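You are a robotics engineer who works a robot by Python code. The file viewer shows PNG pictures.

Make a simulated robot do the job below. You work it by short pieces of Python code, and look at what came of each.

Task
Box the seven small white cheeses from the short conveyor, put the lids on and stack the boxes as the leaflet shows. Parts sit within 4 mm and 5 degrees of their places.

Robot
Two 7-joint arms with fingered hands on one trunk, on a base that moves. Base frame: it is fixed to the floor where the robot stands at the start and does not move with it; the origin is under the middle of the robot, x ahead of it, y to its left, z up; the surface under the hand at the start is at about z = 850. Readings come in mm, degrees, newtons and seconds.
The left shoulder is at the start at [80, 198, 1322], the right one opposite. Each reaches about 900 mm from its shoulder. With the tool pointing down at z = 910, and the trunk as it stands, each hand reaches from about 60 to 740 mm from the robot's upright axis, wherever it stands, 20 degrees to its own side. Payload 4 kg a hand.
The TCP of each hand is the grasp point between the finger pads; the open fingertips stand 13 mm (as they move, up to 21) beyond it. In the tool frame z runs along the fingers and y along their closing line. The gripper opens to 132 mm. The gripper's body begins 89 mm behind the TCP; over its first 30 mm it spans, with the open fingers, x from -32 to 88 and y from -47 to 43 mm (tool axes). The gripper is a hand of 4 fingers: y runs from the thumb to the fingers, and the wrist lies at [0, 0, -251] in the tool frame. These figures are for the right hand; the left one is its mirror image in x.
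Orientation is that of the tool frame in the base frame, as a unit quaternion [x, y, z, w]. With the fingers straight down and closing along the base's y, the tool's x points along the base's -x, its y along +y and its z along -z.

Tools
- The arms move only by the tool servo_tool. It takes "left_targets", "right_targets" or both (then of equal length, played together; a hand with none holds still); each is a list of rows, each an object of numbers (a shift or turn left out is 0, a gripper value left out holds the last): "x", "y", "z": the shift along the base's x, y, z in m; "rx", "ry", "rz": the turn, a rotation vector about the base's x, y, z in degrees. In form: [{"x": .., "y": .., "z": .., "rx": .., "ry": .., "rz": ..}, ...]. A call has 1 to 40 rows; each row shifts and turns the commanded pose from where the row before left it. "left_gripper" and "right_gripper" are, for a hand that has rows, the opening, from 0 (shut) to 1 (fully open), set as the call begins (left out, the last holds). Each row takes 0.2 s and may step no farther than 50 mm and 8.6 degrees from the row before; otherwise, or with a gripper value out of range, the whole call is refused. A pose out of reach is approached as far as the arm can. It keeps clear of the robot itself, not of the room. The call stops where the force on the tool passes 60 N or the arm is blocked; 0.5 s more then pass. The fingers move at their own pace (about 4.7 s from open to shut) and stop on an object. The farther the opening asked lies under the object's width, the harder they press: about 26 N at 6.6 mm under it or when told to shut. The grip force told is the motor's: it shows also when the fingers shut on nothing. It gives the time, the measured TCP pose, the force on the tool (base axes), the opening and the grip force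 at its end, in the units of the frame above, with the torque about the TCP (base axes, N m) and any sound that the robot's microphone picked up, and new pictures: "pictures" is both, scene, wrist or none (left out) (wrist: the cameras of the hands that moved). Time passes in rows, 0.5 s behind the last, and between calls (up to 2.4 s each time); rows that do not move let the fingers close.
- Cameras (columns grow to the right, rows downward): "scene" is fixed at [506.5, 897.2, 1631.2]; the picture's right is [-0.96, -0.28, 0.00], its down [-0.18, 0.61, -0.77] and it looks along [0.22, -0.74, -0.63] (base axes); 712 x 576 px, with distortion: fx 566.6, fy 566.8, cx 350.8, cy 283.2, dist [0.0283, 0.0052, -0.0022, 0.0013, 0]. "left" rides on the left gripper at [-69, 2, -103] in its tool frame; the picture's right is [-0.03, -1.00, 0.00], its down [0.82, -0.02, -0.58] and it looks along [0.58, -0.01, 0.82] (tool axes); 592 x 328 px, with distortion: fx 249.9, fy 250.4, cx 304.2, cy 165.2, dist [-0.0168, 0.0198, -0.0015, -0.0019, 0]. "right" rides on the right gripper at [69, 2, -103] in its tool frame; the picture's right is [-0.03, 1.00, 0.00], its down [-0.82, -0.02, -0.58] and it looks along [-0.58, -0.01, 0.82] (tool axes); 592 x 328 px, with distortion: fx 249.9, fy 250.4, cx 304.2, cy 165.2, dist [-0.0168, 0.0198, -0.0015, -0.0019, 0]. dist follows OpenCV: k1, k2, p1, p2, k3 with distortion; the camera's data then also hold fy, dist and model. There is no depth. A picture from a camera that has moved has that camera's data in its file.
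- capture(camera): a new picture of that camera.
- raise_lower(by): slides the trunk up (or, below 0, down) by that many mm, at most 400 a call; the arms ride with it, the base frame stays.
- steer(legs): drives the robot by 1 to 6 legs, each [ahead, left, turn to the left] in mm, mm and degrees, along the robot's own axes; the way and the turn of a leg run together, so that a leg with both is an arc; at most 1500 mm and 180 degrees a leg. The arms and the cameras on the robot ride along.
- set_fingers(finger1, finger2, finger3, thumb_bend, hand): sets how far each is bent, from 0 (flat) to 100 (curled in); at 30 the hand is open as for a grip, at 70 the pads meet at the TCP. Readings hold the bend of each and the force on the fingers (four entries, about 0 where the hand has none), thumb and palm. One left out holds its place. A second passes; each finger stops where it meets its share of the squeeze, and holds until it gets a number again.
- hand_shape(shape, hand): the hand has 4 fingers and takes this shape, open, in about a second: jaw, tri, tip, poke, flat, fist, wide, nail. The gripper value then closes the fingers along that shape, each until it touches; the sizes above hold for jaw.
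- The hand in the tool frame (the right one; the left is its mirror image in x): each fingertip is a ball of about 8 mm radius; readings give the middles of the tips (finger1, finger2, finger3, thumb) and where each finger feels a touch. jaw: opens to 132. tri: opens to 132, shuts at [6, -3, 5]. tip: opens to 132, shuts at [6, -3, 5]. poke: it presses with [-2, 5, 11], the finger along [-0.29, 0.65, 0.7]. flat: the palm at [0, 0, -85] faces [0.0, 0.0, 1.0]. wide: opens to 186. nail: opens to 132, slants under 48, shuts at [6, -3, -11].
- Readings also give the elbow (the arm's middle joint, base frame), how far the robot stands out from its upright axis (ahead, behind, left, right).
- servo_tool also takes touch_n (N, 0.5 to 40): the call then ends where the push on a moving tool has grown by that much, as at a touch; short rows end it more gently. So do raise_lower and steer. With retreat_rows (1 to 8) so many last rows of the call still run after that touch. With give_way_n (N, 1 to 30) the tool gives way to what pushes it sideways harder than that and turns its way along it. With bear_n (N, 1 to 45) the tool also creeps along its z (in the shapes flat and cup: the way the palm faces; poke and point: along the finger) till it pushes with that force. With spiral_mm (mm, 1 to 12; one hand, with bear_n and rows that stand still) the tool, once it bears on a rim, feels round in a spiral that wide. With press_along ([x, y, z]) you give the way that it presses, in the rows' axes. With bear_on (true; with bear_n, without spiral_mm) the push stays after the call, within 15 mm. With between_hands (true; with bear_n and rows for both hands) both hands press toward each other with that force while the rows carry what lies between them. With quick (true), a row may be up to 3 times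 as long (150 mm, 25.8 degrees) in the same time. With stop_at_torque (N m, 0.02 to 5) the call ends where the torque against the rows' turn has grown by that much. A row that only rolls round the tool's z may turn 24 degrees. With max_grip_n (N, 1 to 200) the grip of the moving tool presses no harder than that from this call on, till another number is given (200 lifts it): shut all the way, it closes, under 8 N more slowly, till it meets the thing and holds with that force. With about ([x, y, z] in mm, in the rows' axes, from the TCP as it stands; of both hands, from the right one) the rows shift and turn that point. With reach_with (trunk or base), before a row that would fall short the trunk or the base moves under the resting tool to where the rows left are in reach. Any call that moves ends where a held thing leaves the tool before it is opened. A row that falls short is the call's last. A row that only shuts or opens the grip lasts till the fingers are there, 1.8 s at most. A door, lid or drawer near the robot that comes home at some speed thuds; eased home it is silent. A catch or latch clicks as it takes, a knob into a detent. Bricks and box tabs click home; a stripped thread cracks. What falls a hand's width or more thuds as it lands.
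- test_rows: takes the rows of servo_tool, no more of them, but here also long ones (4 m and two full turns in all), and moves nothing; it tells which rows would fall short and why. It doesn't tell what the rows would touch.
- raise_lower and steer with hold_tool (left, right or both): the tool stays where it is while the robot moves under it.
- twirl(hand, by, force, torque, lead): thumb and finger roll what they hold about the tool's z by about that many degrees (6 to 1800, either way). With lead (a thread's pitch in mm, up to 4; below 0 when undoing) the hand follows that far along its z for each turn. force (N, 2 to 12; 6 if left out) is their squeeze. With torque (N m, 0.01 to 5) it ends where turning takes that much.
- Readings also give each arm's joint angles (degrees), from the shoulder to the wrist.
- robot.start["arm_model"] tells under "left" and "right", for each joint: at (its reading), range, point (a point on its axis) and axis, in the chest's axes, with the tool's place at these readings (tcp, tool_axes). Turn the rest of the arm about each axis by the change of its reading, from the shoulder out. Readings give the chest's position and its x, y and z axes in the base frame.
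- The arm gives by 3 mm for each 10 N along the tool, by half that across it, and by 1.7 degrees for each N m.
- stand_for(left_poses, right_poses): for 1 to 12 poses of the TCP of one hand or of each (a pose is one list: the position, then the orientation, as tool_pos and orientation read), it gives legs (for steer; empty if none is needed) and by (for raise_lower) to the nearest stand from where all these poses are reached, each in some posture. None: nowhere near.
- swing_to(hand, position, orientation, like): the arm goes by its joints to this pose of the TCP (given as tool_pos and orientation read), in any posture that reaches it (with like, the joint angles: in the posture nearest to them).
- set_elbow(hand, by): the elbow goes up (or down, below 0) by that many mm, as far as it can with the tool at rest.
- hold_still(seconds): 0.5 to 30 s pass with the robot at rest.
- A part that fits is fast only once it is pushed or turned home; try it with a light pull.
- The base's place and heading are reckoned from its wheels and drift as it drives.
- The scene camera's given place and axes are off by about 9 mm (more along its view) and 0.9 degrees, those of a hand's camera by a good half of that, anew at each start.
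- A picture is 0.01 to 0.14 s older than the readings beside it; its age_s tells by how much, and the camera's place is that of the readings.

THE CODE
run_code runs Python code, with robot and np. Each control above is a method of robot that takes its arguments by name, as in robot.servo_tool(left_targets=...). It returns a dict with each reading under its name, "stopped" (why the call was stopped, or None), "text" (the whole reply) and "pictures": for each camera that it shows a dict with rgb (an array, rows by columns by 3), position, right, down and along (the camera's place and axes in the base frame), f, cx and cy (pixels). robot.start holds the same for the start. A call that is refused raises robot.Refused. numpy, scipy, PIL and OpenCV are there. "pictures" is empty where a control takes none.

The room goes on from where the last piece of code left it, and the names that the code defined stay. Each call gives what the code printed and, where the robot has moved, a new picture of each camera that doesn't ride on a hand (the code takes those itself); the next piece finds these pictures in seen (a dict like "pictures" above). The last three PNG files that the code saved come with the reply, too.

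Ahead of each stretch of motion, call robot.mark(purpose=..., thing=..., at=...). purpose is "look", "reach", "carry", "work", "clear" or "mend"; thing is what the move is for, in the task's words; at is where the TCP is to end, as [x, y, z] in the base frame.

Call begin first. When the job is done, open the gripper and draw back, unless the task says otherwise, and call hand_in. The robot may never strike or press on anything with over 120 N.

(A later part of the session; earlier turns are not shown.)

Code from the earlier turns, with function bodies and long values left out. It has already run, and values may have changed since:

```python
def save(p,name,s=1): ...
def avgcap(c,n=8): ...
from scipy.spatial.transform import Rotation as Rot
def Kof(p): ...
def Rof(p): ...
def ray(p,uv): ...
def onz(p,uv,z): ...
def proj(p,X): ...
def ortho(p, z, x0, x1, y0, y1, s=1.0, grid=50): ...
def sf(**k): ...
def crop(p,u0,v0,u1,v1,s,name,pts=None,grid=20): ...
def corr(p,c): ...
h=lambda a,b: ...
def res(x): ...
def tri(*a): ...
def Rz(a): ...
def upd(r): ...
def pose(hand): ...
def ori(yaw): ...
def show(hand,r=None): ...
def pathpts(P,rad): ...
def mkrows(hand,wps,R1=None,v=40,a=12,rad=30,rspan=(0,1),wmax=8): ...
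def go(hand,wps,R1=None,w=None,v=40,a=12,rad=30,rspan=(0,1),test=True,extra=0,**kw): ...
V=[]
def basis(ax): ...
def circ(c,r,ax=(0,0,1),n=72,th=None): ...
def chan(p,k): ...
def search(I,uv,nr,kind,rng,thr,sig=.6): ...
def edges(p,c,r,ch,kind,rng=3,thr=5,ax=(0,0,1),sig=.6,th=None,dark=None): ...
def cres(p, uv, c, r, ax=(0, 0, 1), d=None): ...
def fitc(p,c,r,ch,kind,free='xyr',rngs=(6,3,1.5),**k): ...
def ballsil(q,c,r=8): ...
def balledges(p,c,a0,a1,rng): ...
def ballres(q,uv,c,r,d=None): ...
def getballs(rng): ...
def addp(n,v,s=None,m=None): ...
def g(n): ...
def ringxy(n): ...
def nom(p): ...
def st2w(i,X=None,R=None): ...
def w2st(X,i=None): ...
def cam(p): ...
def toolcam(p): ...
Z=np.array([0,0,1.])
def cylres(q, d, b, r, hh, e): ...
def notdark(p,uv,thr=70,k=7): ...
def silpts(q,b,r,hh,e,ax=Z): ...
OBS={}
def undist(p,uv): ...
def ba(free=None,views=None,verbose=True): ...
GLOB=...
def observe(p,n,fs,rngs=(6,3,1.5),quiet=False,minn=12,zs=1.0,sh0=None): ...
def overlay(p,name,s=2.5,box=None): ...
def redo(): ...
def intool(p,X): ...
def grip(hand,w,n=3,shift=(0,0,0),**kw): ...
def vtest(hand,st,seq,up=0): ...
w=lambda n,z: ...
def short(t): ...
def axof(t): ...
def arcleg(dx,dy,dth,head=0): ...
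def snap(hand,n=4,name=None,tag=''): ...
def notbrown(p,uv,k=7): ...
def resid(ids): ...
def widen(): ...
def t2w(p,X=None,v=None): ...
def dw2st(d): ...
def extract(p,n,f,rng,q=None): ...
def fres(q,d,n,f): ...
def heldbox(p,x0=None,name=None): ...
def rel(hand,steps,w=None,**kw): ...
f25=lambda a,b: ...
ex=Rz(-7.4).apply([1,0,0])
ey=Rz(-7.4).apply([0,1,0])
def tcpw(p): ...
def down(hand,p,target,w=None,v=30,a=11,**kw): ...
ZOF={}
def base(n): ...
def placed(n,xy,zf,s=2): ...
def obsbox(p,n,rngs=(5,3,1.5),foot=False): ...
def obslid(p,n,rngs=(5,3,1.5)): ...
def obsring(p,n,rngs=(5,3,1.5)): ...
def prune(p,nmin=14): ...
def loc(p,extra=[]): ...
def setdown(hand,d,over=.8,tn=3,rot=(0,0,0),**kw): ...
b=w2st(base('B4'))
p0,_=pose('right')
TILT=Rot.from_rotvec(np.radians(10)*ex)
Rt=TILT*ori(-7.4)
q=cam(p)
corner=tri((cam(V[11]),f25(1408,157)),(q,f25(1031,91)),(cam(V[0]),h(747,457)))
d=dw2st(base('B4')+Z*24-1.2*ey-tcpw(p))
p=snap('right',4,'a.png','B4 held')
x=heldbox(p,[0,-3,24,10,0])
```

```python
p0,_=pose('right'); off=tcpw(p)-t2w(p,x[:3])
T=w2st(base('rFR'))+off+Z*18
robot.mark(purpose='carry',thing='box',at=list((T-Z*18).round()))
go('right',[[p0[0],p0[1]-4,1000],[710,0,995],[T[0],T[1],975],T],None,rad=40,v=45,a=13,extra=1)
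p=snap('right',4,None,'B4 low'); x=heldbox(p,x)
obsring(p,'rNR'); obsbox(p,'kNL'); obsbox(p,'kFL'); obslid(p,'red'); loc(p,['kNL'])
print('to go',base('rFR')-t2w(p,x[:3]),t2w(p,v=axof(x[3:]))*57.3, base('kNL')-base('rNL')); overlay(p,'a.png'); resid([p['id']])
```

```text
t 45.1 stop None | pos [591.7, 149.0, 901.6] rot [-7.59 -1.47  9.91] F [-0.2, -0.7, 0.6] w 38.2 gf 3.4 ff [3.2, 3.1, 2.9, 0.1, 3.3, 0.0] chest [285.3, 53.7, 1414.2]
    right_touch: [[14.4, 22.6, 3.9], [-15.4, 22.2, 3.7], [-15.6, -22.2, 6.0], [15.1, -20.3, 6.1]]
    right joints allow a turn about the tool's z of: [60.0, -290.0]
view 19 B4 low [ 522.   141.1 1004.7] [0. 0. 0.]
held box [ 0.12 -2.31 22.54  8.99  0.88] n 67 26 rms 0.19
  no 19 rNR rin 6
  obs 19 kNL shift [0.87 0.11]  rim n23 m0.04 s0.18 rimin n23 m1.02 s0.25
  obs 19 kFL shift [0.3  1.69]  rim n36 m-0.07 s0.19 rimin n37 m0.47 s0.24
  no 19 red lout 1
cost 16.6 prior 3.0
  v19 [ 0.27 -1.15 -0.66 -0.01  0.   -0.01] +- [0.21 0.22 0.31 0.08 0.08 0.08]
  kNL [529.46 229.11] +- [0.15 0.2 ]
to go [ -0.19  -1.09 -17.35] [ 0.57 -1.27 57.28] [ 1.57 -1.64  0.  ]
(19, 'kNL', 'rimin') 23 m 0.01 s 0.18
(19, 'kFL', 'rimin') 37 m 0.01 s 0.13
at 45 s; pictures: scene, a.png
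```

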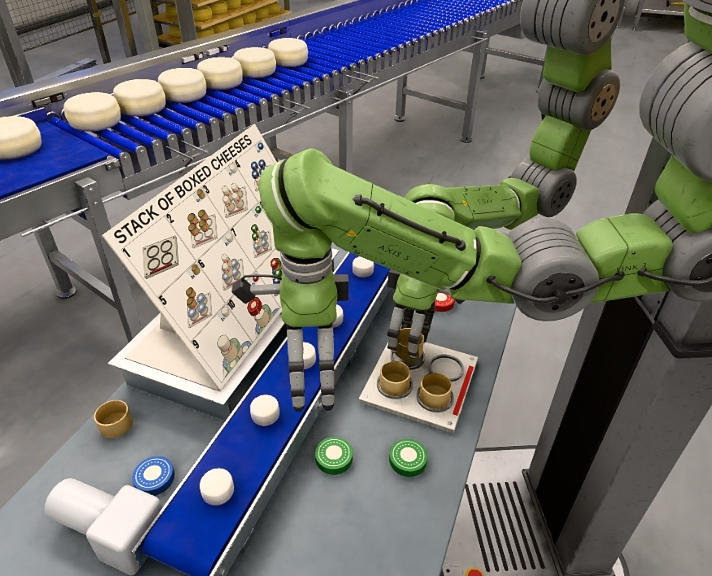

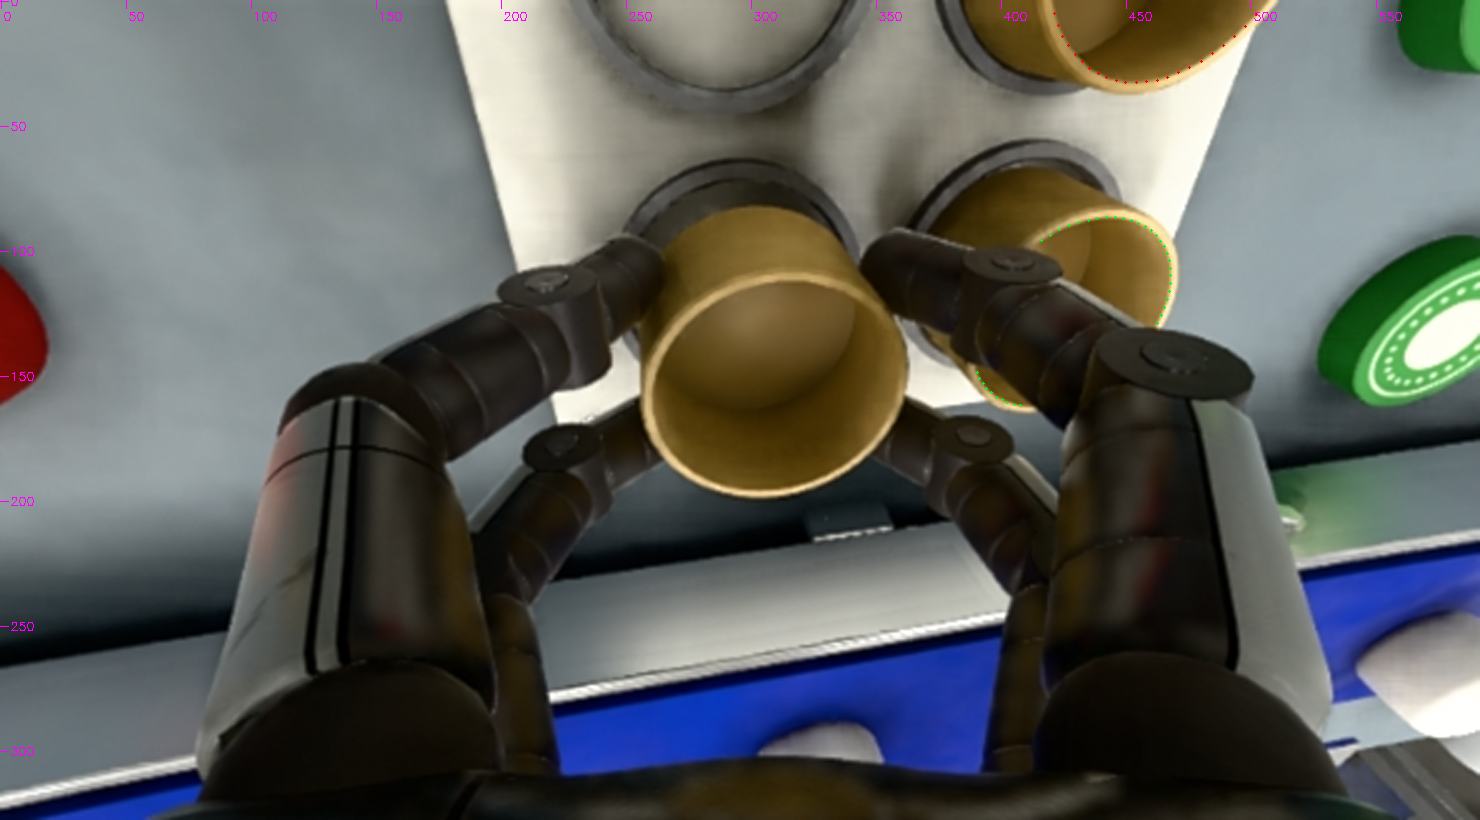

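```python
_chan=chan
def chan(p,k): return 150*np.log(p['rgb'].astype(float).mean(2)+10) if k=='log' else _chan(p,k)
_extract3=extract
def extract(p,n,f,rng,q=None):
    if f not in('rin','rout'): return _extract3(p,n,f,rng,q)
    q=q or cam(p); b=base(n)
    if f=='rin': uv=edges(q,b+Z*1.5,g('ri')-.3,'log','fall',rng+.7,10)
    if f=='rout': uv=edges(q,b+Z*1.5,g('ro')+.3,'log','rise',rng+.7,10)
    return uv[notbrown(p,uv)&notdark(p,uv,20,3)] if len(uv) else uv
obsring(p,'rNR',(3,2,1.5)); obslid(p,'g2'); observe(p,'c6',['sil'],(3,2,1.5)); loc(p,['kNL'])
print('to go',base('rFR')-t2w(p,x[:3]),t2w(p,v=axof(x[3:]))*57.3, base('kNL')-base('rNL')); resid([p['id']])
q=cam(p)
crop(p,220,0,520,170,5,'a.png',[np.vstack([proj(q,circ(base(n)+Z*3,g('ro'))) for n in('rFR','rFL','rNL','rNR')])]+[OBS[k][1] for k in OBS if k[0]==p['id']])
```

```text
obs 19 rNR shift [0.57 0.16]  rin n23 m-0.00 s0.20 rout n7 m0.15 s0.20
  obs 19 g2 shift [ 0.27 -0.48]  lout n36 m-0.02 s0.08 l1 n44 m-0.01 s0.09
  obs 19 c6 shift [1.58 0.99]  sil n14 m0.00 s0.18
cost 32.1 prior 4.5
  v19 [-0.03 -1.43 -0.33  0.04  0.08  0.02] +- [0.13 0.14 0.24 0.05 0.07 0.04]
  kNL [529.26 229.14] +- [0.12 0.18]
to go [  0.14  -0.82 -17.68] [ 0.66 -1.32 57.28] [ 1.36 -1.61  0.  ]
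(19, 'kNL', 'rimin') 23 m 0.03 s 0.19
(19, 'kFL', 'rimin') 37 m 0.28 s 0.21
(19, 'rNR', 'rin') 23 m 0.41 s 0.22
(19, 'g2', 'lout') 36 m 0.03 s 0.10
(19, 'g2', 'l1') 44 m 0.05 s 0.06
(19, 'c6', 'sil') 14 m -0.30 s 0.29
at 45 s; pictures: a.png
```

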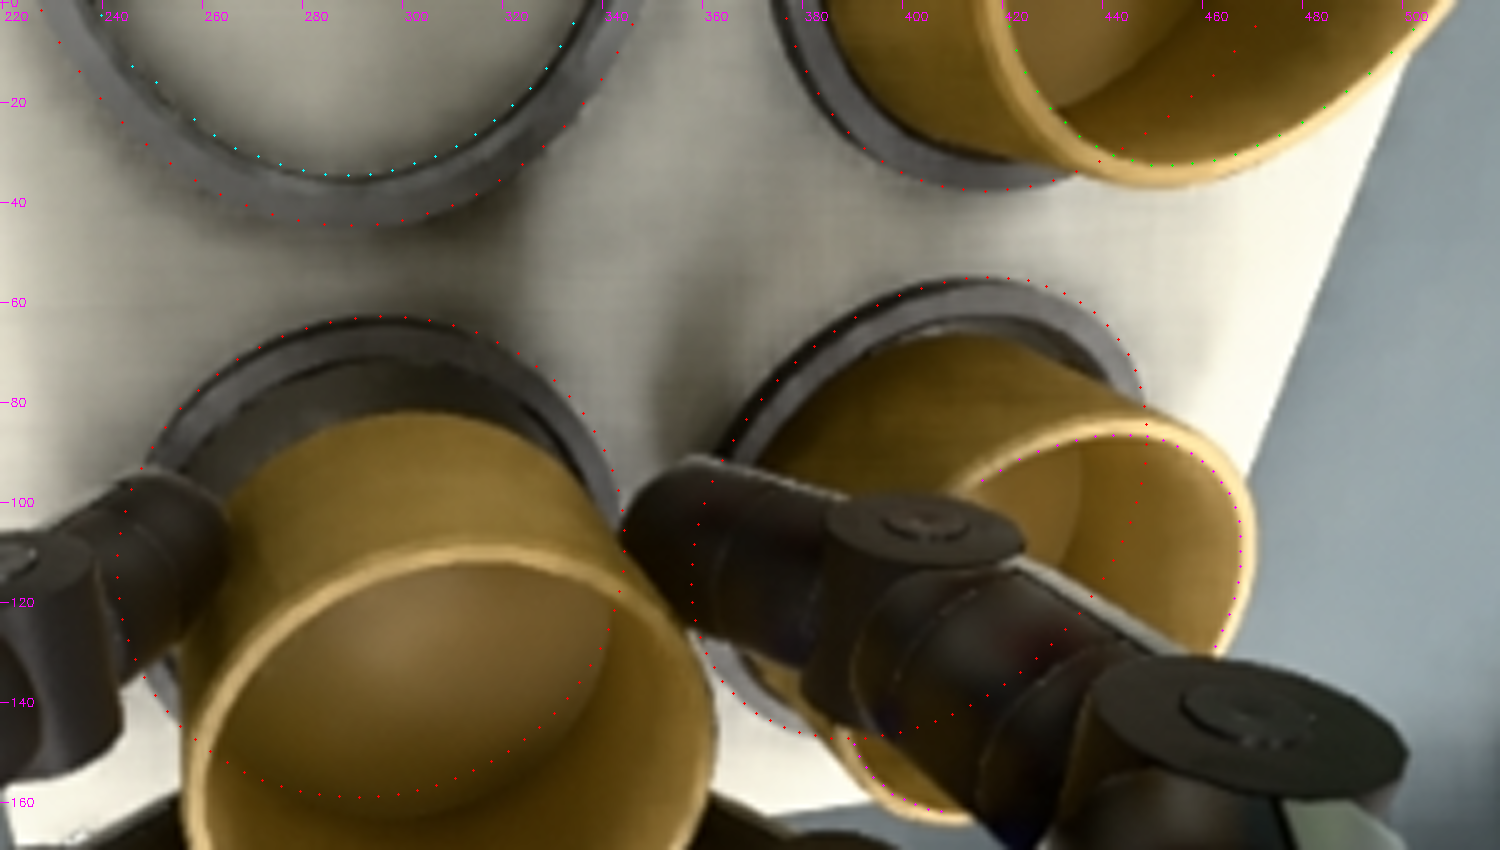

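```python
d=dw2st(base('rFR')-t2w(p,x[:3]))
setdown('right',d+[0,.4,0])
p=snap('right',4,None,'B4 down'); x=heldbox(p,x)
obsring(p,'rNR'); obsbox(p,'kNL'); obsbox(p,'kFL'); obslid(p,'g2'); loc(p)
d=dw2st(base('rFR')-t2w(p,x[:3])); print('to go',d,t2w(p,v=axof(x[3:]))*57.3); overlay(p,'a.png')
```

```text
t 46.7 stop stopped in row 4 (right hand): the force on the tool changed by as much as was asked; the commanded pose now lies on the row's line, as far along as the tool got | pos [592.9, 146.7, 886.3] rot [-7.47 -1.46  9.91] F [0.3, 0.3, 1.7] w 38.6 gf 3.8 ff [3.2, 3.2, 2.9, 0.0, 5.1, 0.1] chest [285.3, 53.8, 1414.2]
    right_touch: [[15.5, 22.6, 3.8], [-14.6, 22.4, 3.9], [-15.5, -20.6, 5.1], [14.8, -23.0, 7.4]]
    right joints allow a turn about the tool's z of: [60.0, -290.0]
    stopped in row 4 (right hand): the force on the tool changed by as much as was asked; the commanded pose now lies on the row's line, as far along as the tool got
view 20 B4 down [522.  141.3 987.1] [0. 0. 0.]
held box [ 0.14 -2.25 22.51  8.97  1.02] n 68 25 rms 0.21
  obs 20 rNR shift [0.87 0.36]  rin n22 m0.01 s0.14 rout n4 m0.06 s0.09
  obs 20 kNL shift [0.16 1.12]  rim n23 m0.02 s0.14 rimin n23 m1.17 s0.31
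  obs 20 kFL shift [0.88 1.02]  rim n36 m0.02 s0.16 rimin n39 m0.79 s0.18
  obs 20 g2 shift [0.85 0.1 ]  lout n25 m-0.03 s0.08 l1 n27 m-0.08 s0.05
cost 40.4 prior 6.3
  v20 [-0.35 -0.43 -0.76  0.18  0.01  0.05] +- [0.1  0.13 0.19 0.05 0.06 0.03]
to go [-0.16 -0.67 -0.83] [ 0.72 -1.34 57.28]
at 47 s; pictures: scene, a.png
```

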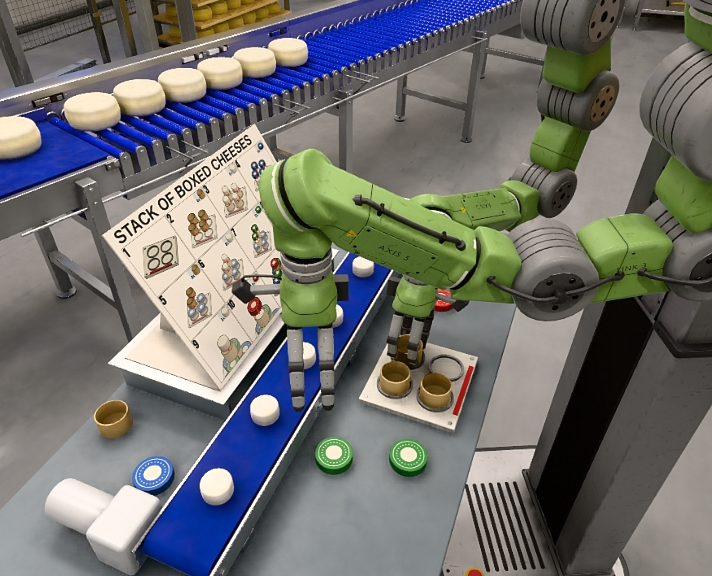

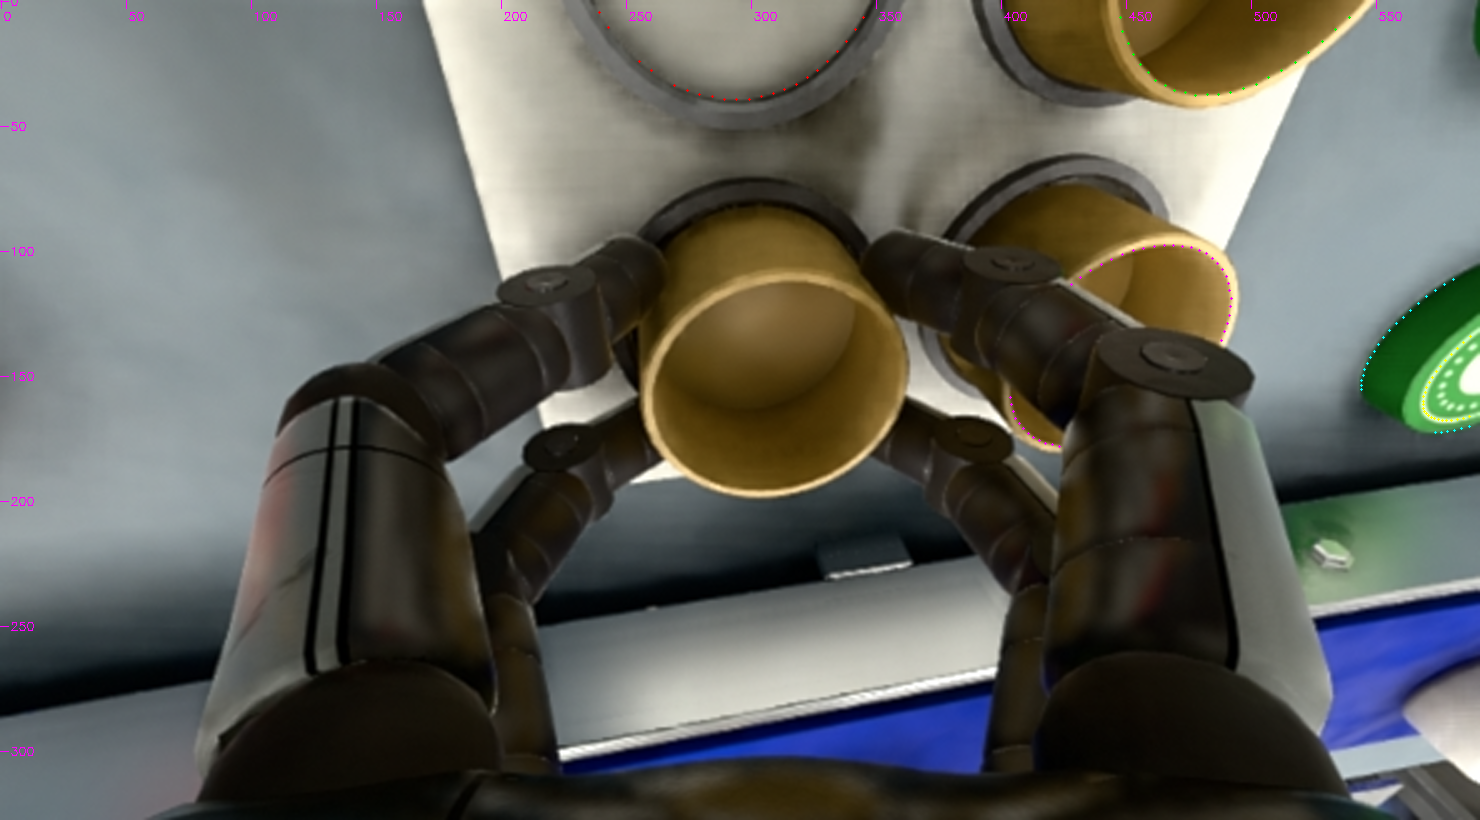

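```python
robot.mark(purpose='clear',thing='box',at=[593,147,930])
rel('right',[(0,0,0),(0,0,0)],w=53)
placed('kFR',ringxy('rFR'),lambda:g('zp'))
b=w2st(base('B6')); p0,_=pose('right')
robot.mark(purpose='reach',thing='box',at=list((b+Z*26).round()))
go('right',[[p0[0],p0[1],975],[740,-70,985],b+[0,0,115],b+[0,0,65]],ori(-7.5),rad=45,v=45,a=13,rspan=(.25,.8))
p=snap('right',4,None,'over B6')
obsbox(p,'B6',foot=True); obslid(p,'bl3'); loc(p); overlay(p,'a.png'); d=base('B6')-tcpw(p); print(d)
assert np.hypot(*d[:2])<6
down('right',p,base('B6')+Z*25,v=22,a=9)
p=snap('right',4,None,'around B6'); x=heldbox(p,[0,0,25,0,0])
obsbox(p,'B6',foot=True); obslid(p,'bl3'); loc(p)
d=dw2st(base('B6')-tcpw(p)); print(d)
assert np.hypot(*d[:2])<4
grip('right',0,3,(d[0]*.7,d[1]*.7,0),max_grip_n=4)
p=snap('right',4,'b.png','B6 held'); x=heldbox(p,x)
```

```text
t 48.2 stop None | pos [592.1, 145.9, 885.8] rot [-7.59 -1.47  9.91] F [-0.5, 0.2, 0.1] w 54.1 gf 0.0 ff [0.0, 0.1, 0.0, 0.1, 0.0, 0.0] chest [285.3, 53.8, 1414.2]
    left_mean force: [-0.16, 0.27, 0.13]
    right_mean force: [0.19, 0.01, 0.92]
    right joints allow a turn about the tool's z of: [60.0, -290.0]
t 52.4 stop None | pos [916.5, -320.7, 915.0] rot [-7.45 -0.13  0.22] F [-0.2, 0.3, -0.3] w 54.0 gf 0.0 ff [0.1, 0.0, 0.0, 0.1, 0.1, 0.1] chest [284.7, 53.3, 1414.6]
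    right joints allow a turn about the tool's z of: [130.0, -210.0]
view 21 over B6 [ 848.2 -308.9 1019.5] [0. 0. 0.]
  obs 21 B6 shift [-0.11 -0.38]  rim n72 m-0.32 s0.14 rimin n72 m-0.38 s0.20 foot n21 m-0.10 s0.09
  obs 21 bl3 shift [-0.01 -1.37]  lout n34 m-0.09 s0.13 l1 n42 m0.01 s0.20
cost 20.3 prior 1.4
  v21 [-0.26  0.41  0.82  0.03 -0.    0.05] +- [0.09 0.07 0.16 0.06 0.07 0.04]
[ -0.5    0.92 -66.19]
down [ -0.5    0.93 -41.19]
t 53.7 stop None | pos [917.7, -317.5, 874.0] rot [-7.45 -0.12  0.11] F [0.0, -0.5, 0.0] w 54.0 gf 0.0 ff [0.1, 0.0, 0.0, 0.0, 0.0, 0.0] chest [285.0, 53.1, 1414.6]
    right joints allow a turn about the tool's z of: [130.0, -220.0]
view 22 around B6 [ 848.8 -305.4  977.9] [0. 0. 0.]
held box [ 1.39 -2.08 23.07 -0.01  0.1 ] n 72 26 rms 0.11
  obs 22 B6 shift [0.6 0. ]  rim n67 m0.23 s0.21 rimin n70 m0.90 s0.25 foot n21 m0.35 s0.10
  obs 22 bl3 shift [0.59 0.43]  lout n35 m0.05 s0.11 l1 n38 m-0.12 s0.32
cost 28.2 prior 5.5
  v22 [-0.19 -0.04 -0.83  0.07  0.04  0.16] +- [0.07 0.04 0.1  0.05 0.07 0.04]
[ -1.5   -1.95 -23.26]
t 54.7 stop None | pos [917.0, -318.8, 874.0] rot [-7.45 -0.24  0.1 ] F [0.8, -0.5, 0.7] w 39.6 gf 3.7 ff [1.0, 0.8, 1.0, 0.0, 0.6, 0.1] chest [284.8, 53.1, 1414.6]
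    left_mean force: [0.46, -0.08, 0.01]
    right_mean force: [-0.08, 0.2, 0.08]
    right_touch: [[14.8, 21.3, 4.8], [-14.9, 20.3, 4.7], [-14.3, -22.7, 4.1], [14.8, -22.2, 5.3]]
    right joints allow a turn about the tool's z of: [130.0, -220.0]
   tips [[18.0, 27.0, 4.8], [-17.8, 26.3, 4.9], [-16.8, -27.9, 4.7], [20.0, -28.8, 5.0]]
view 23 B6 held [ 847.3 -307.3  977. ] [0. 0. 0.]
held box [ 0.22 -0.78 22.98  0.13  0.22] n 72 26 rms 0.11
at 55 s; pictures: scene, a.png, b.png
```

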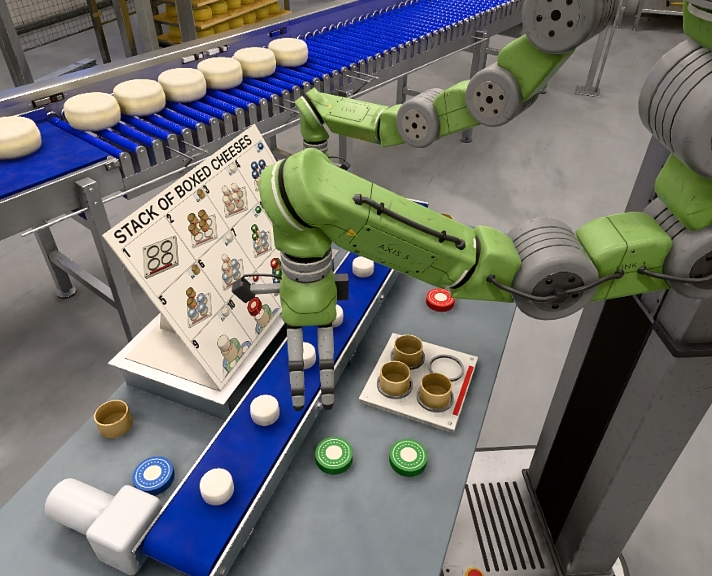

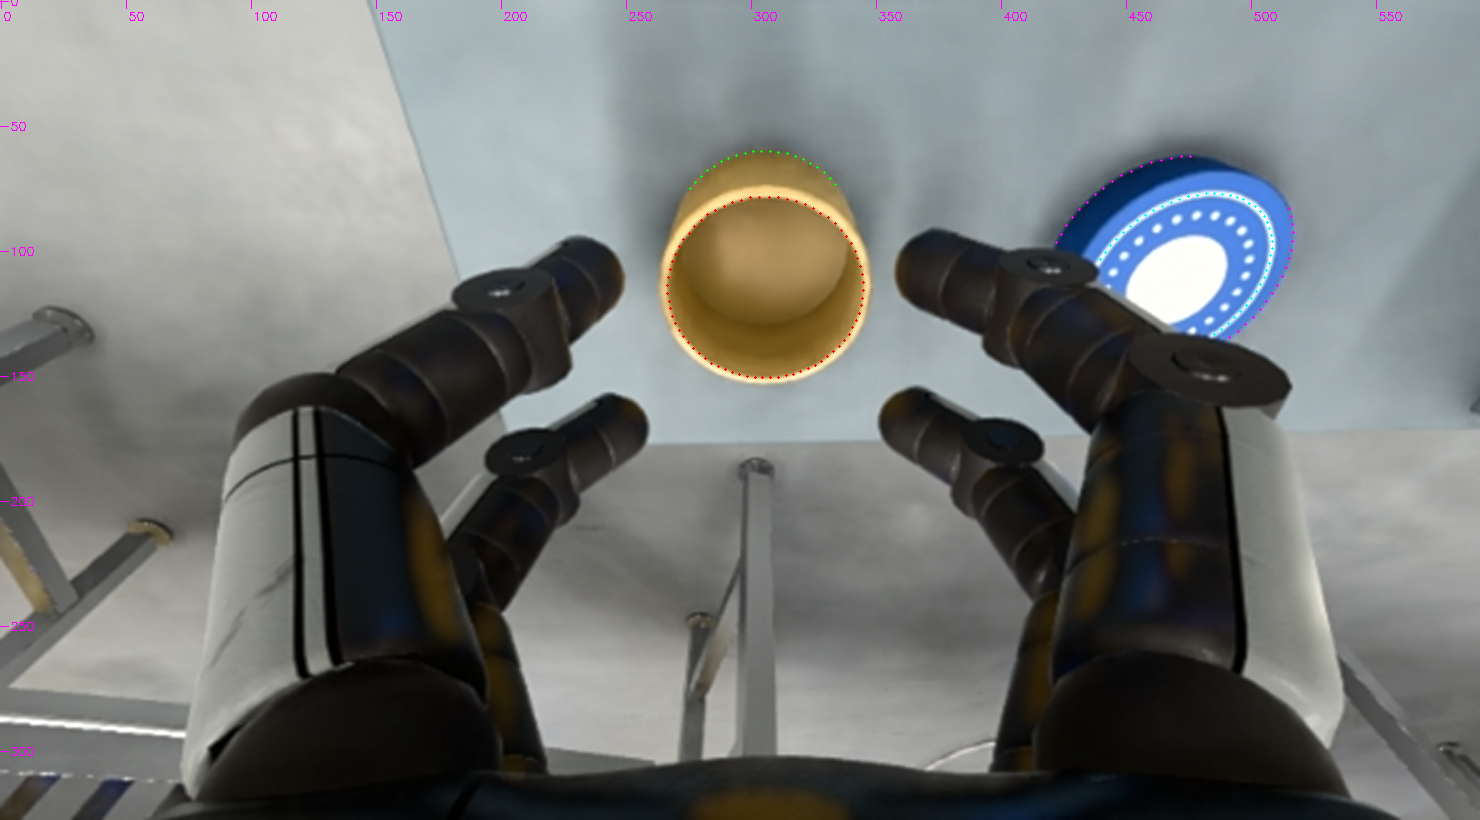

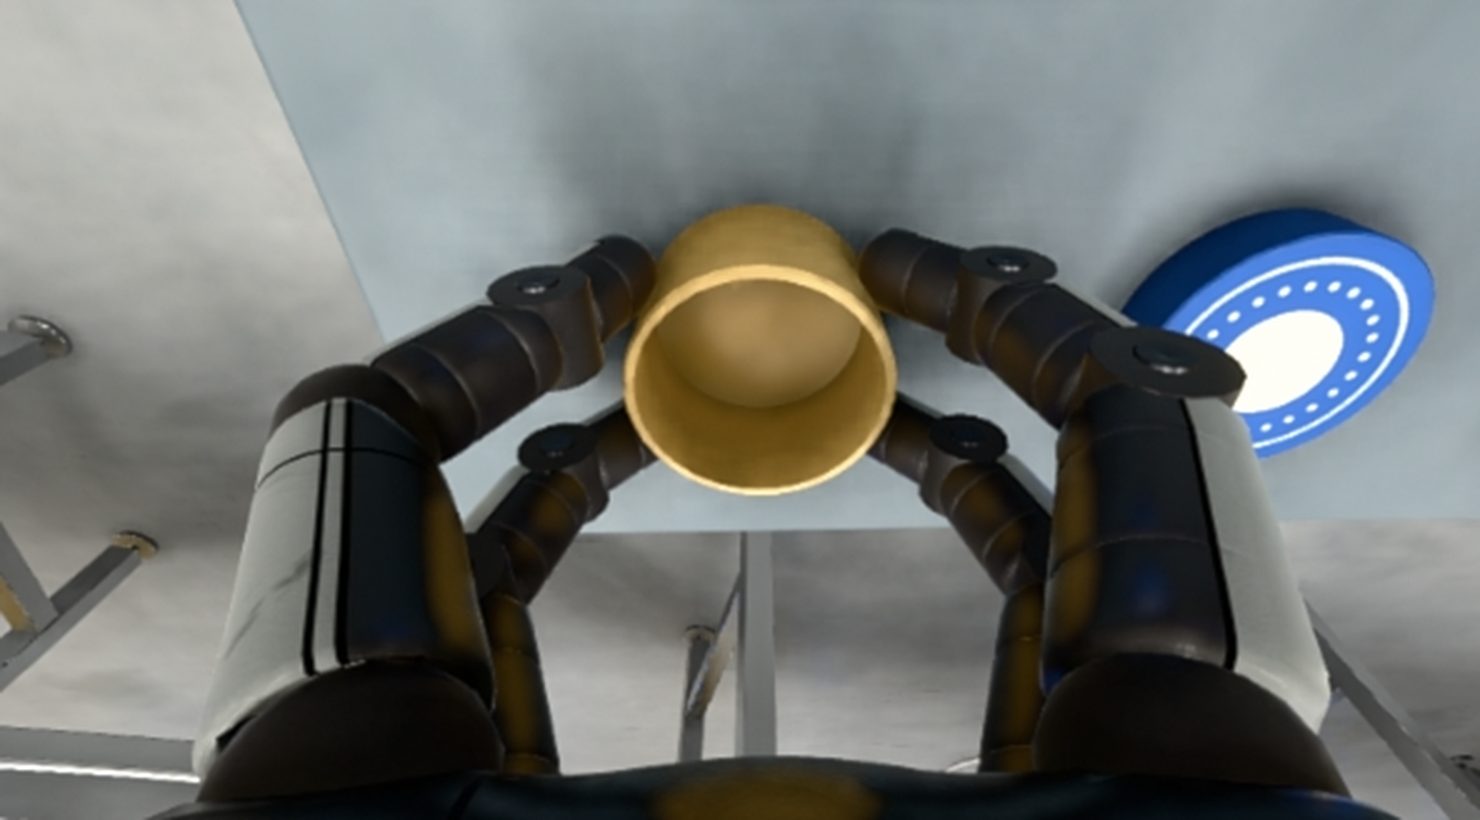

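```python
def mkrows(hand,wps,R1=None,v=40,a=12,rad=30,rspan=(0,1),wmax=8):
    p0,R0_=pose(hand); Q=pathpts([p0]+list(wps),rad)
    s=np.r_[0,np.cumsum(np.linalg.norm(np.diff(Q,axis=0),axis=1))]; L=s[-1]
    rv=np.degrees((R1*R0_.inv()).as_rotvec()) if R1 is not None else np.zeros(3)
    a0,a1=a if isinstance(a,tuple) else (a,a)
    n=1
    while True:
        st=np.array([min(v,a0*(i+.7),a1*(n-i-.3)) for i in range(n)])
        f=np.r_[0,np.cumsum(st)]/st.sum()
        gg=np.clip((np.arange(n+1)/n-rspan[0])/(rspan[1]-rspan[0]),0,1)
        if st.sum()>=L and np.diff(gg).max()*np.linalg.norm(rv)<=wmax: break
        n+=1
    X=np.c_[[np.interp(f*L,s,Q[:,k]) for k in range(3)]].T
    return [dict(x=float(d[0]),y=float(d[1]),z=float(d[2]),rx=float(rv[0]*dg),ry=float(rv[1]*dg),rz=float(rv[2]*dg)) for d,dg in zip(np.diff(X,axis=0)/1000,np.diff(gg))]
p0,_=pose('right'); T=w2st(base('rNR'))+Z*(23+15)
robot.mark(purpose='carry',thing='box',at=list((T-Z*15).round()))
go('right',[[p0[0],p0[1],995],[730,-50,995],[T[0],T[1],975],T],ori(-7.5),rad=40,v=45,a=(12,6),extra=1)
p=snap('right',4,None,'B6 low'); x=heldbox(p,x)
obsbox(p,'kNL'); obsbox(p,'kFR'); obslid(p,'red'); obslid(p,'g1'); loc(p,['kFR'])
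print('to go',base('rNR')-t2w(p,x[:3]),t2w(p,v=axof(x[3:]))*57.3, base('kFR')-base('rFR')); resid([p['id']])
q=cam(p)
crop(p,0,0,592,328,2.5,'a.png',[np.vstack([proj(q,circ(base(n)+Z*3,g('ro'))) for n in('rFR','rFL','rNL','rNR')])]+[OBS[k][1] for k in OBS if k[0]==p['id']],50)
```

```text
t 60.3 stop None | pos [518.1, 158.5, 898.7] rot [-7.45  0.01 -0.11] F [0.1, -0.2, -1.1] w 39.0 gf 3.4 ff [3.1, 2.9, 3.3, 0.0, 2.8, 0.0] chest [284.4, 54.8, 1415.2]
    right_touch: [[14.0, 20.6, 5.2], [-15.6, 19.4, 4.5], [-15.5, -22.2, 5.3], [16.2, -22.9, 4.8]]
    right joints allow a turn about the tool's z of: [60.0, -300.0]
view 24 B6 low [ 449.7  169.2 1003.5] [0. 0. 0.]
held box [ 0.41 -0.88 22.25 -0.3  -0.08] n 72 26 rms 0.2
  obs 24 kNL shift [0.83 0.32]  rim n30 m-0.04 s0.16 rimin n29 m0.86 s0.21
  obs 24 kFR shift [1.93 0.03]  rim n51 m-0.01 s0.11 rimin n68 m0.12 s0.25
  obs 24 red shift [0.13 0.5 ]  lout n47 m-0.03 s0.09 l1 n72 m-0.08 s0.24
  obs 24 g1 shift [ 0.92 -0.27]  lout n16 m-0.01 s0.06 l1 n17 m-0.27 s0.05
cost 41.1 prior 1.4
  v24 [-0.44 -0.11 -0.11 -0.01  0.01  0.07] +- [0.06 0.13 0.08 0.03 0.06 0.03]
  kFR [592.81 147.85] +- [0.12 0.13]
to go [  2.19   0.7  -15.51] [-0.16 -0.21 57.3 ] [1.3  0.06 0.  ]
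(24, 'kNL', 'rimin') 29 m 0.59 s 0.32
(24, 'kFR', 'rimin') 68 m 0.05 s 0.23
(24, 'red', 'lout') 47 m -0.08 s 0.23
(24, 'red', 'l1') 72 m -0.06 s 0.06
(24, 'g1', 'lout') 16 m 0.31 s 0.12
(24, 'g1', 'l1') 17 m 0.11 s 0.02
at 60 s; pictures: scene, a.png
```

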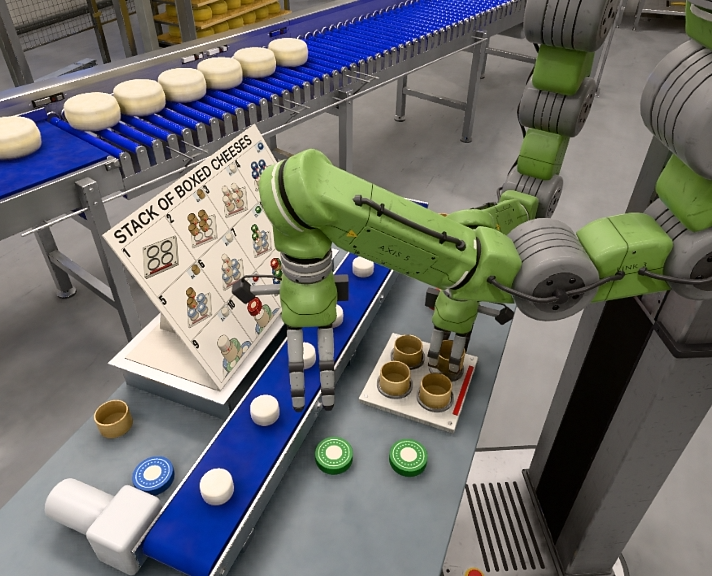

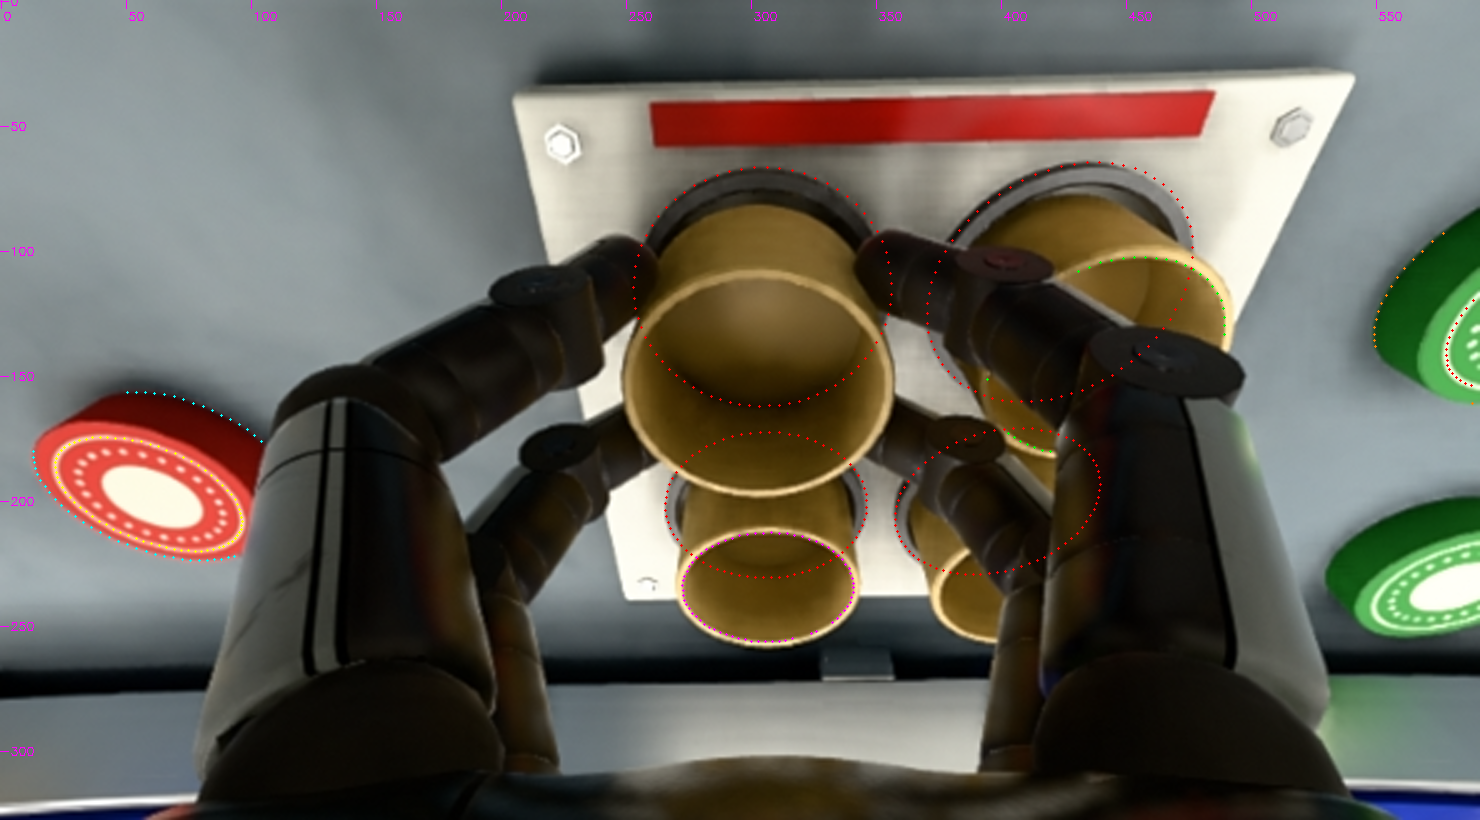

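```python
addp('zq',862.2,2); GLOB.append('zq')
for n in('kFL','kNL','kFR'): ZOF[n]=lambda:g('zq')
obslid(p,'g2'); obsbox(p,'kFL',(3,2,1.5)); prune(p)
ba(verbose=['right','st1','zt','zp','zq','hb','rbi','kFL','kNL','kFR','plate','v24'])
for n in('FL','NL','FR'): print(n,base('k'+n)-base('r'+n))
x=heldbox(p,x)
d=dw2st(np.r_[ringxy('rNR'),g('zq')]-t2w(p,x[:3])); print(d)
setdown('right',d-[.5,.2,0])
p=snap('right',4,None,'B6 down'); x=heldbox(p,x)
obsbox(p,'kNL'); obsbox(p,'kFR'); obslid(p,'red'); loc(p)
d=dw2st(np.r_[ringxy('rNR'),g('zq')]-t2w(p,x[:3])); print('to go',d,t2w(p,v=axof(x[3:]))*57.3); overlay(p,'a.png')
```

```text
obs 24 g2 shift [0.55 0.1 ]  lout n35 m0.04 s0.08 l1 n41 m-0.01 s0.10
  obs 24 kFL shift [ 0.05 -0.11]  rim n21 m-0.02 s0.08 rimin n24 m-0.15 s0.19
cost 607.6 prior 66.7
  right [-1.33  4.99 -4.49 -0.56  0.27  0.1 ] +- [0.18 0.26 0.63 0.04 0.04 0.05]
  zt [850.5] +- [0.61]
  hb [33.44] +- [0.14]
  zp [862.02] +- [0.66]
  plate [559.68 189.42  -7.46] +- [0.54 0.45 0.1 ]
  st1 [-1.34 -0.47  0.32] +- [0.58 0.51 0.06]
  rbi [24.01] +- [0.03]
  kFL [601.52 220.5 ] +- [0.57 0.47]
  kNL [528.8  229.29] +- [0.55 0.46]
  kFR [592.02 148.3 ] +- [0.53 0.45]
  v24 [-0.38  0.3  -0.1  -0.06  0.03  0.02] +- [0.35 0.36 0.25 0.04 0.05 0.04]
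  zq [862.36] +- [0.62]
FL [ 0.43 -0.77  0.33]
NL [ 0.94 -1.56  0.33]
FR [0.52 0.32 0.33]
held box [ 0.45 -0.88 22.27 -0.28 -0.09] n 72 26 rms 0.2
[  2.35   0.48 -14.92]
t 61.5 stop None | pos [519.7, 158.4, 885.5] rot [-7.45  0.01 -0.11] F [-0.3, -0.3, 1.7] w 38.8 gf 4.0 ff [3.4, 2.5, 3.1, 0.0, 2.7, 0.1] chest [284.4, 54.9, 1415.3]
    right_touch: [[15.5, 21.2, 5.3], [-15.4, 19.5, 5.0], [-13.8, -22.1, 5.4], [16.0, -22.1, 4.5]]
    right joints allow a turn about the tool's z of: [50.0, -300.0]
view 25 B6 down [451.9 168.7 987.8] [0. 0. 0.]
held box [ 0.18 -0.82 22.44 -0.41 -0.37] n 72 26 rms 0.23
  obs 25 kNL shift [-0.16 -1.62]  rim n33 m-0.17 s0.21 rimin n26 m0.77 s0.28
  obs 25 kFR shift [-0.78 -1.13]  rim n46 m-0.21 s0.26 rimin n51 m-0.30 s0.38
  obs 25 red shift [-1.52  0.13]  lout n39 m-0.13 s0.15 l1 n62 m-0.13 s0.16
cost 22.5 prior 4.0
  v25 [ 0.32  1.13  0.46 -0.07 -0.05  0.09] +- [0.07 0.08 0.09 0.03 0.07 0.03]
to go [-0.4   0.03 -0.79] [-0.41 -0.17 57.3 ]
at 61 s; pictures: scene, a.png
```

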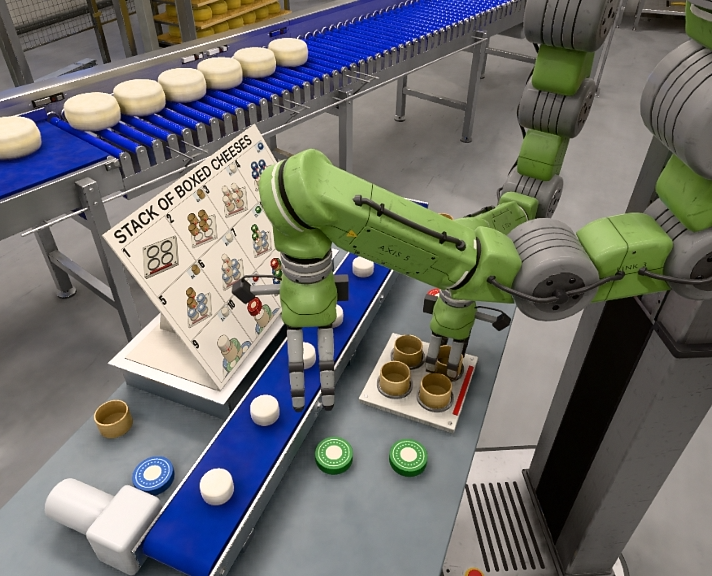

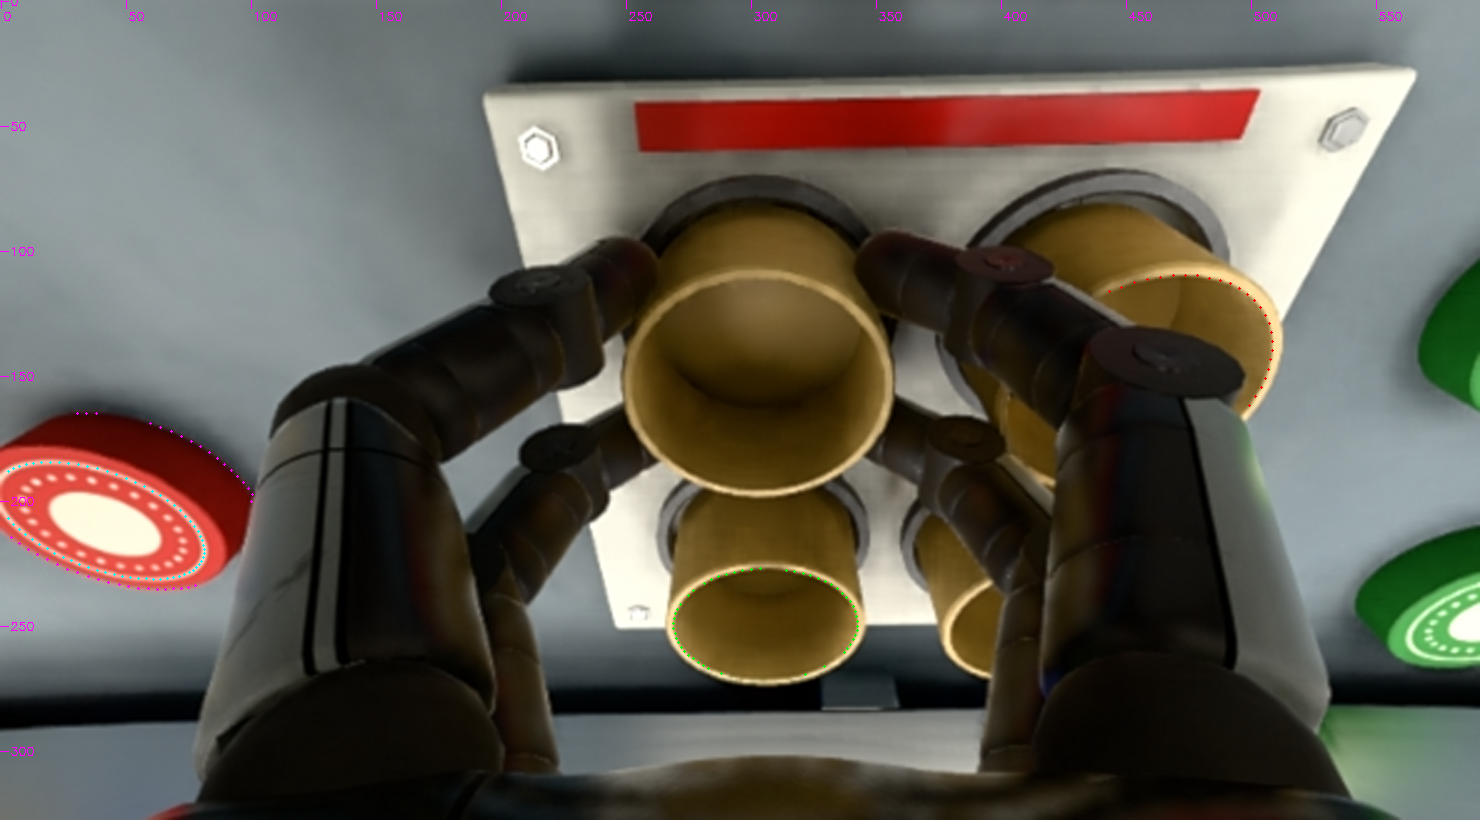

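```python
robot.mark(purpose='clear',thing='box',at=[520,158,930])
rel('right',[(0,0,0),(0,0,0)],w=52)
placed('kNR',ringxy('rNR'),lambda:g('zq'))
p=snap('right',4,None,'B6 released'); obsbox(p,'kNL'); obsbox(p,'kFR'); obslid(p,'red'); obsbox(p,'kNR',foot=True); loc(p,['kNR']); print(base('kNR')-base('rNR'))
b=w2st(base('c4')); p0,_=pose('right')
robot.mark(purpose='reach',thing='cheese',at=list((b+Z*24).round()))
go('right',[[p0[0],p0[1],965],b+[-25,0,85],b+[0,0,55]],ori(-7.5),rad=45,v=42,a=(12,7))
p=snap('right',4,None,'over c4')
def obsch(p,n,rngs=(7,3,1.5)): return observe(p,n,['sil'],rngs)
for n in('c4','c5','c3'): obsch(p,n)
prune(p); ba(verbose=['zc','hc','rc','ec','c4','v%d'%p['id']]); overlay(p,'a.png'); print(base('c4')-tcpw(p)); resid([p['id']])
crop(p,250,70,360,180,8,'b.png')
```

```text
t 62.8 stop None | pos [519.6, 158.0, 885.4] rot [-7.45  0.01 -0.11] F [0.7, -0.2, 0.0] w 51.4 gf 0.1 ff [0.4, 0.4, 0.1, 0.0, 0.0, 0.0] chest [284.4, 54.7, 1415.2]
    left_mean force: [0.14, -0.08, -0.08]
    right_mean force: [-0.22, -0.17, 0.64]
    right_touch: [-, [-12.9, 54.3, -10.8], -, -]
    right joints allow a turn about the tool's z of: [50.0, -300.0]
view 26 B6 released [451.8 168.2 987.6] [0. 0. 0.]
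  obs 26 kNL shift [0.38 3.44]  rim n38 m-0.17 s0.20 rimin n30 m0.61 s0.31
  obs 26 kFR shift [ 0.77 -0.6 ]  rim n46 m-0.13 s0.19 rimin n66 m-0.16 s0.31
  obs 26 red shift [-0.2  -0.07]  lout n34 m-0.05 s0.07 l1 n64 m-0.06 s0.19
  obs 26 kNR shift [ 0.3  -1.56]  rim n63 m-0.16 s0.20 rimin n60 m0.28 s0.30
cost 679.2 prior 38.6
  v26 [ 1.34 -0.47 -1.89 -0.28 -0.32 -0.17] +- [0.07 0.07 0.08 0.03 0.06 0.03]
  kNR [518.66 155.82] +- [0.08 0.09]
[ 0.39 -1.75  0.33]
t 65.6 stop None | pos [741.2, 140.2, 966.0] rot [-7.45  0.12 -0.11] F [-0.3, 0.0, 0.2] w 51.8 gf 0.0 ff [0.0, 0.1, 0.0, 0.1, 0.1, 0.0] chest [284.9, 54.9, 1415.9]
    right joints allow a turn about the tool's z of: [110.0, -270.0]
view 27 over c4 [ 675.   151.5 1069.9] [0. 0. 0.]
  obs 27 c4 shift [1.08 0.15]  sil n71 m-0.33 s0.19
  obs 27 c5 shift [1.5  0.36]  sil n43 m0.01 s0.16
  obs 27 c3 shift [0.42 0.78]  sil n61 m-0.11 s0.16
cost 1039.8 prior 108.7
  zc [911.72] +- [0.7]
  hc [25.99] +- [0.76]
  rc [21.99] +- [0.08]
  ec [3.87] +- [0.64]
  c4 [741.26 140.99] +- [0.58 0.54]
  v27 [-0.75 -0.2   0.19 -0.05  0.02  0.06] +- [0.29 0.29 0.3  0.05 0.06 0.05]
[  1.32   0.1  -54.85]
(27, 'c4', 'sil') 71 m -0.15 s 0.18
(27, 'c5', 'sil') 43 m -0.04 s 0.20
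(27, 'c3', 'sil') 61 m 0.00 s 0.15
at 66 s; pictures: scene, a.png, b.png
```

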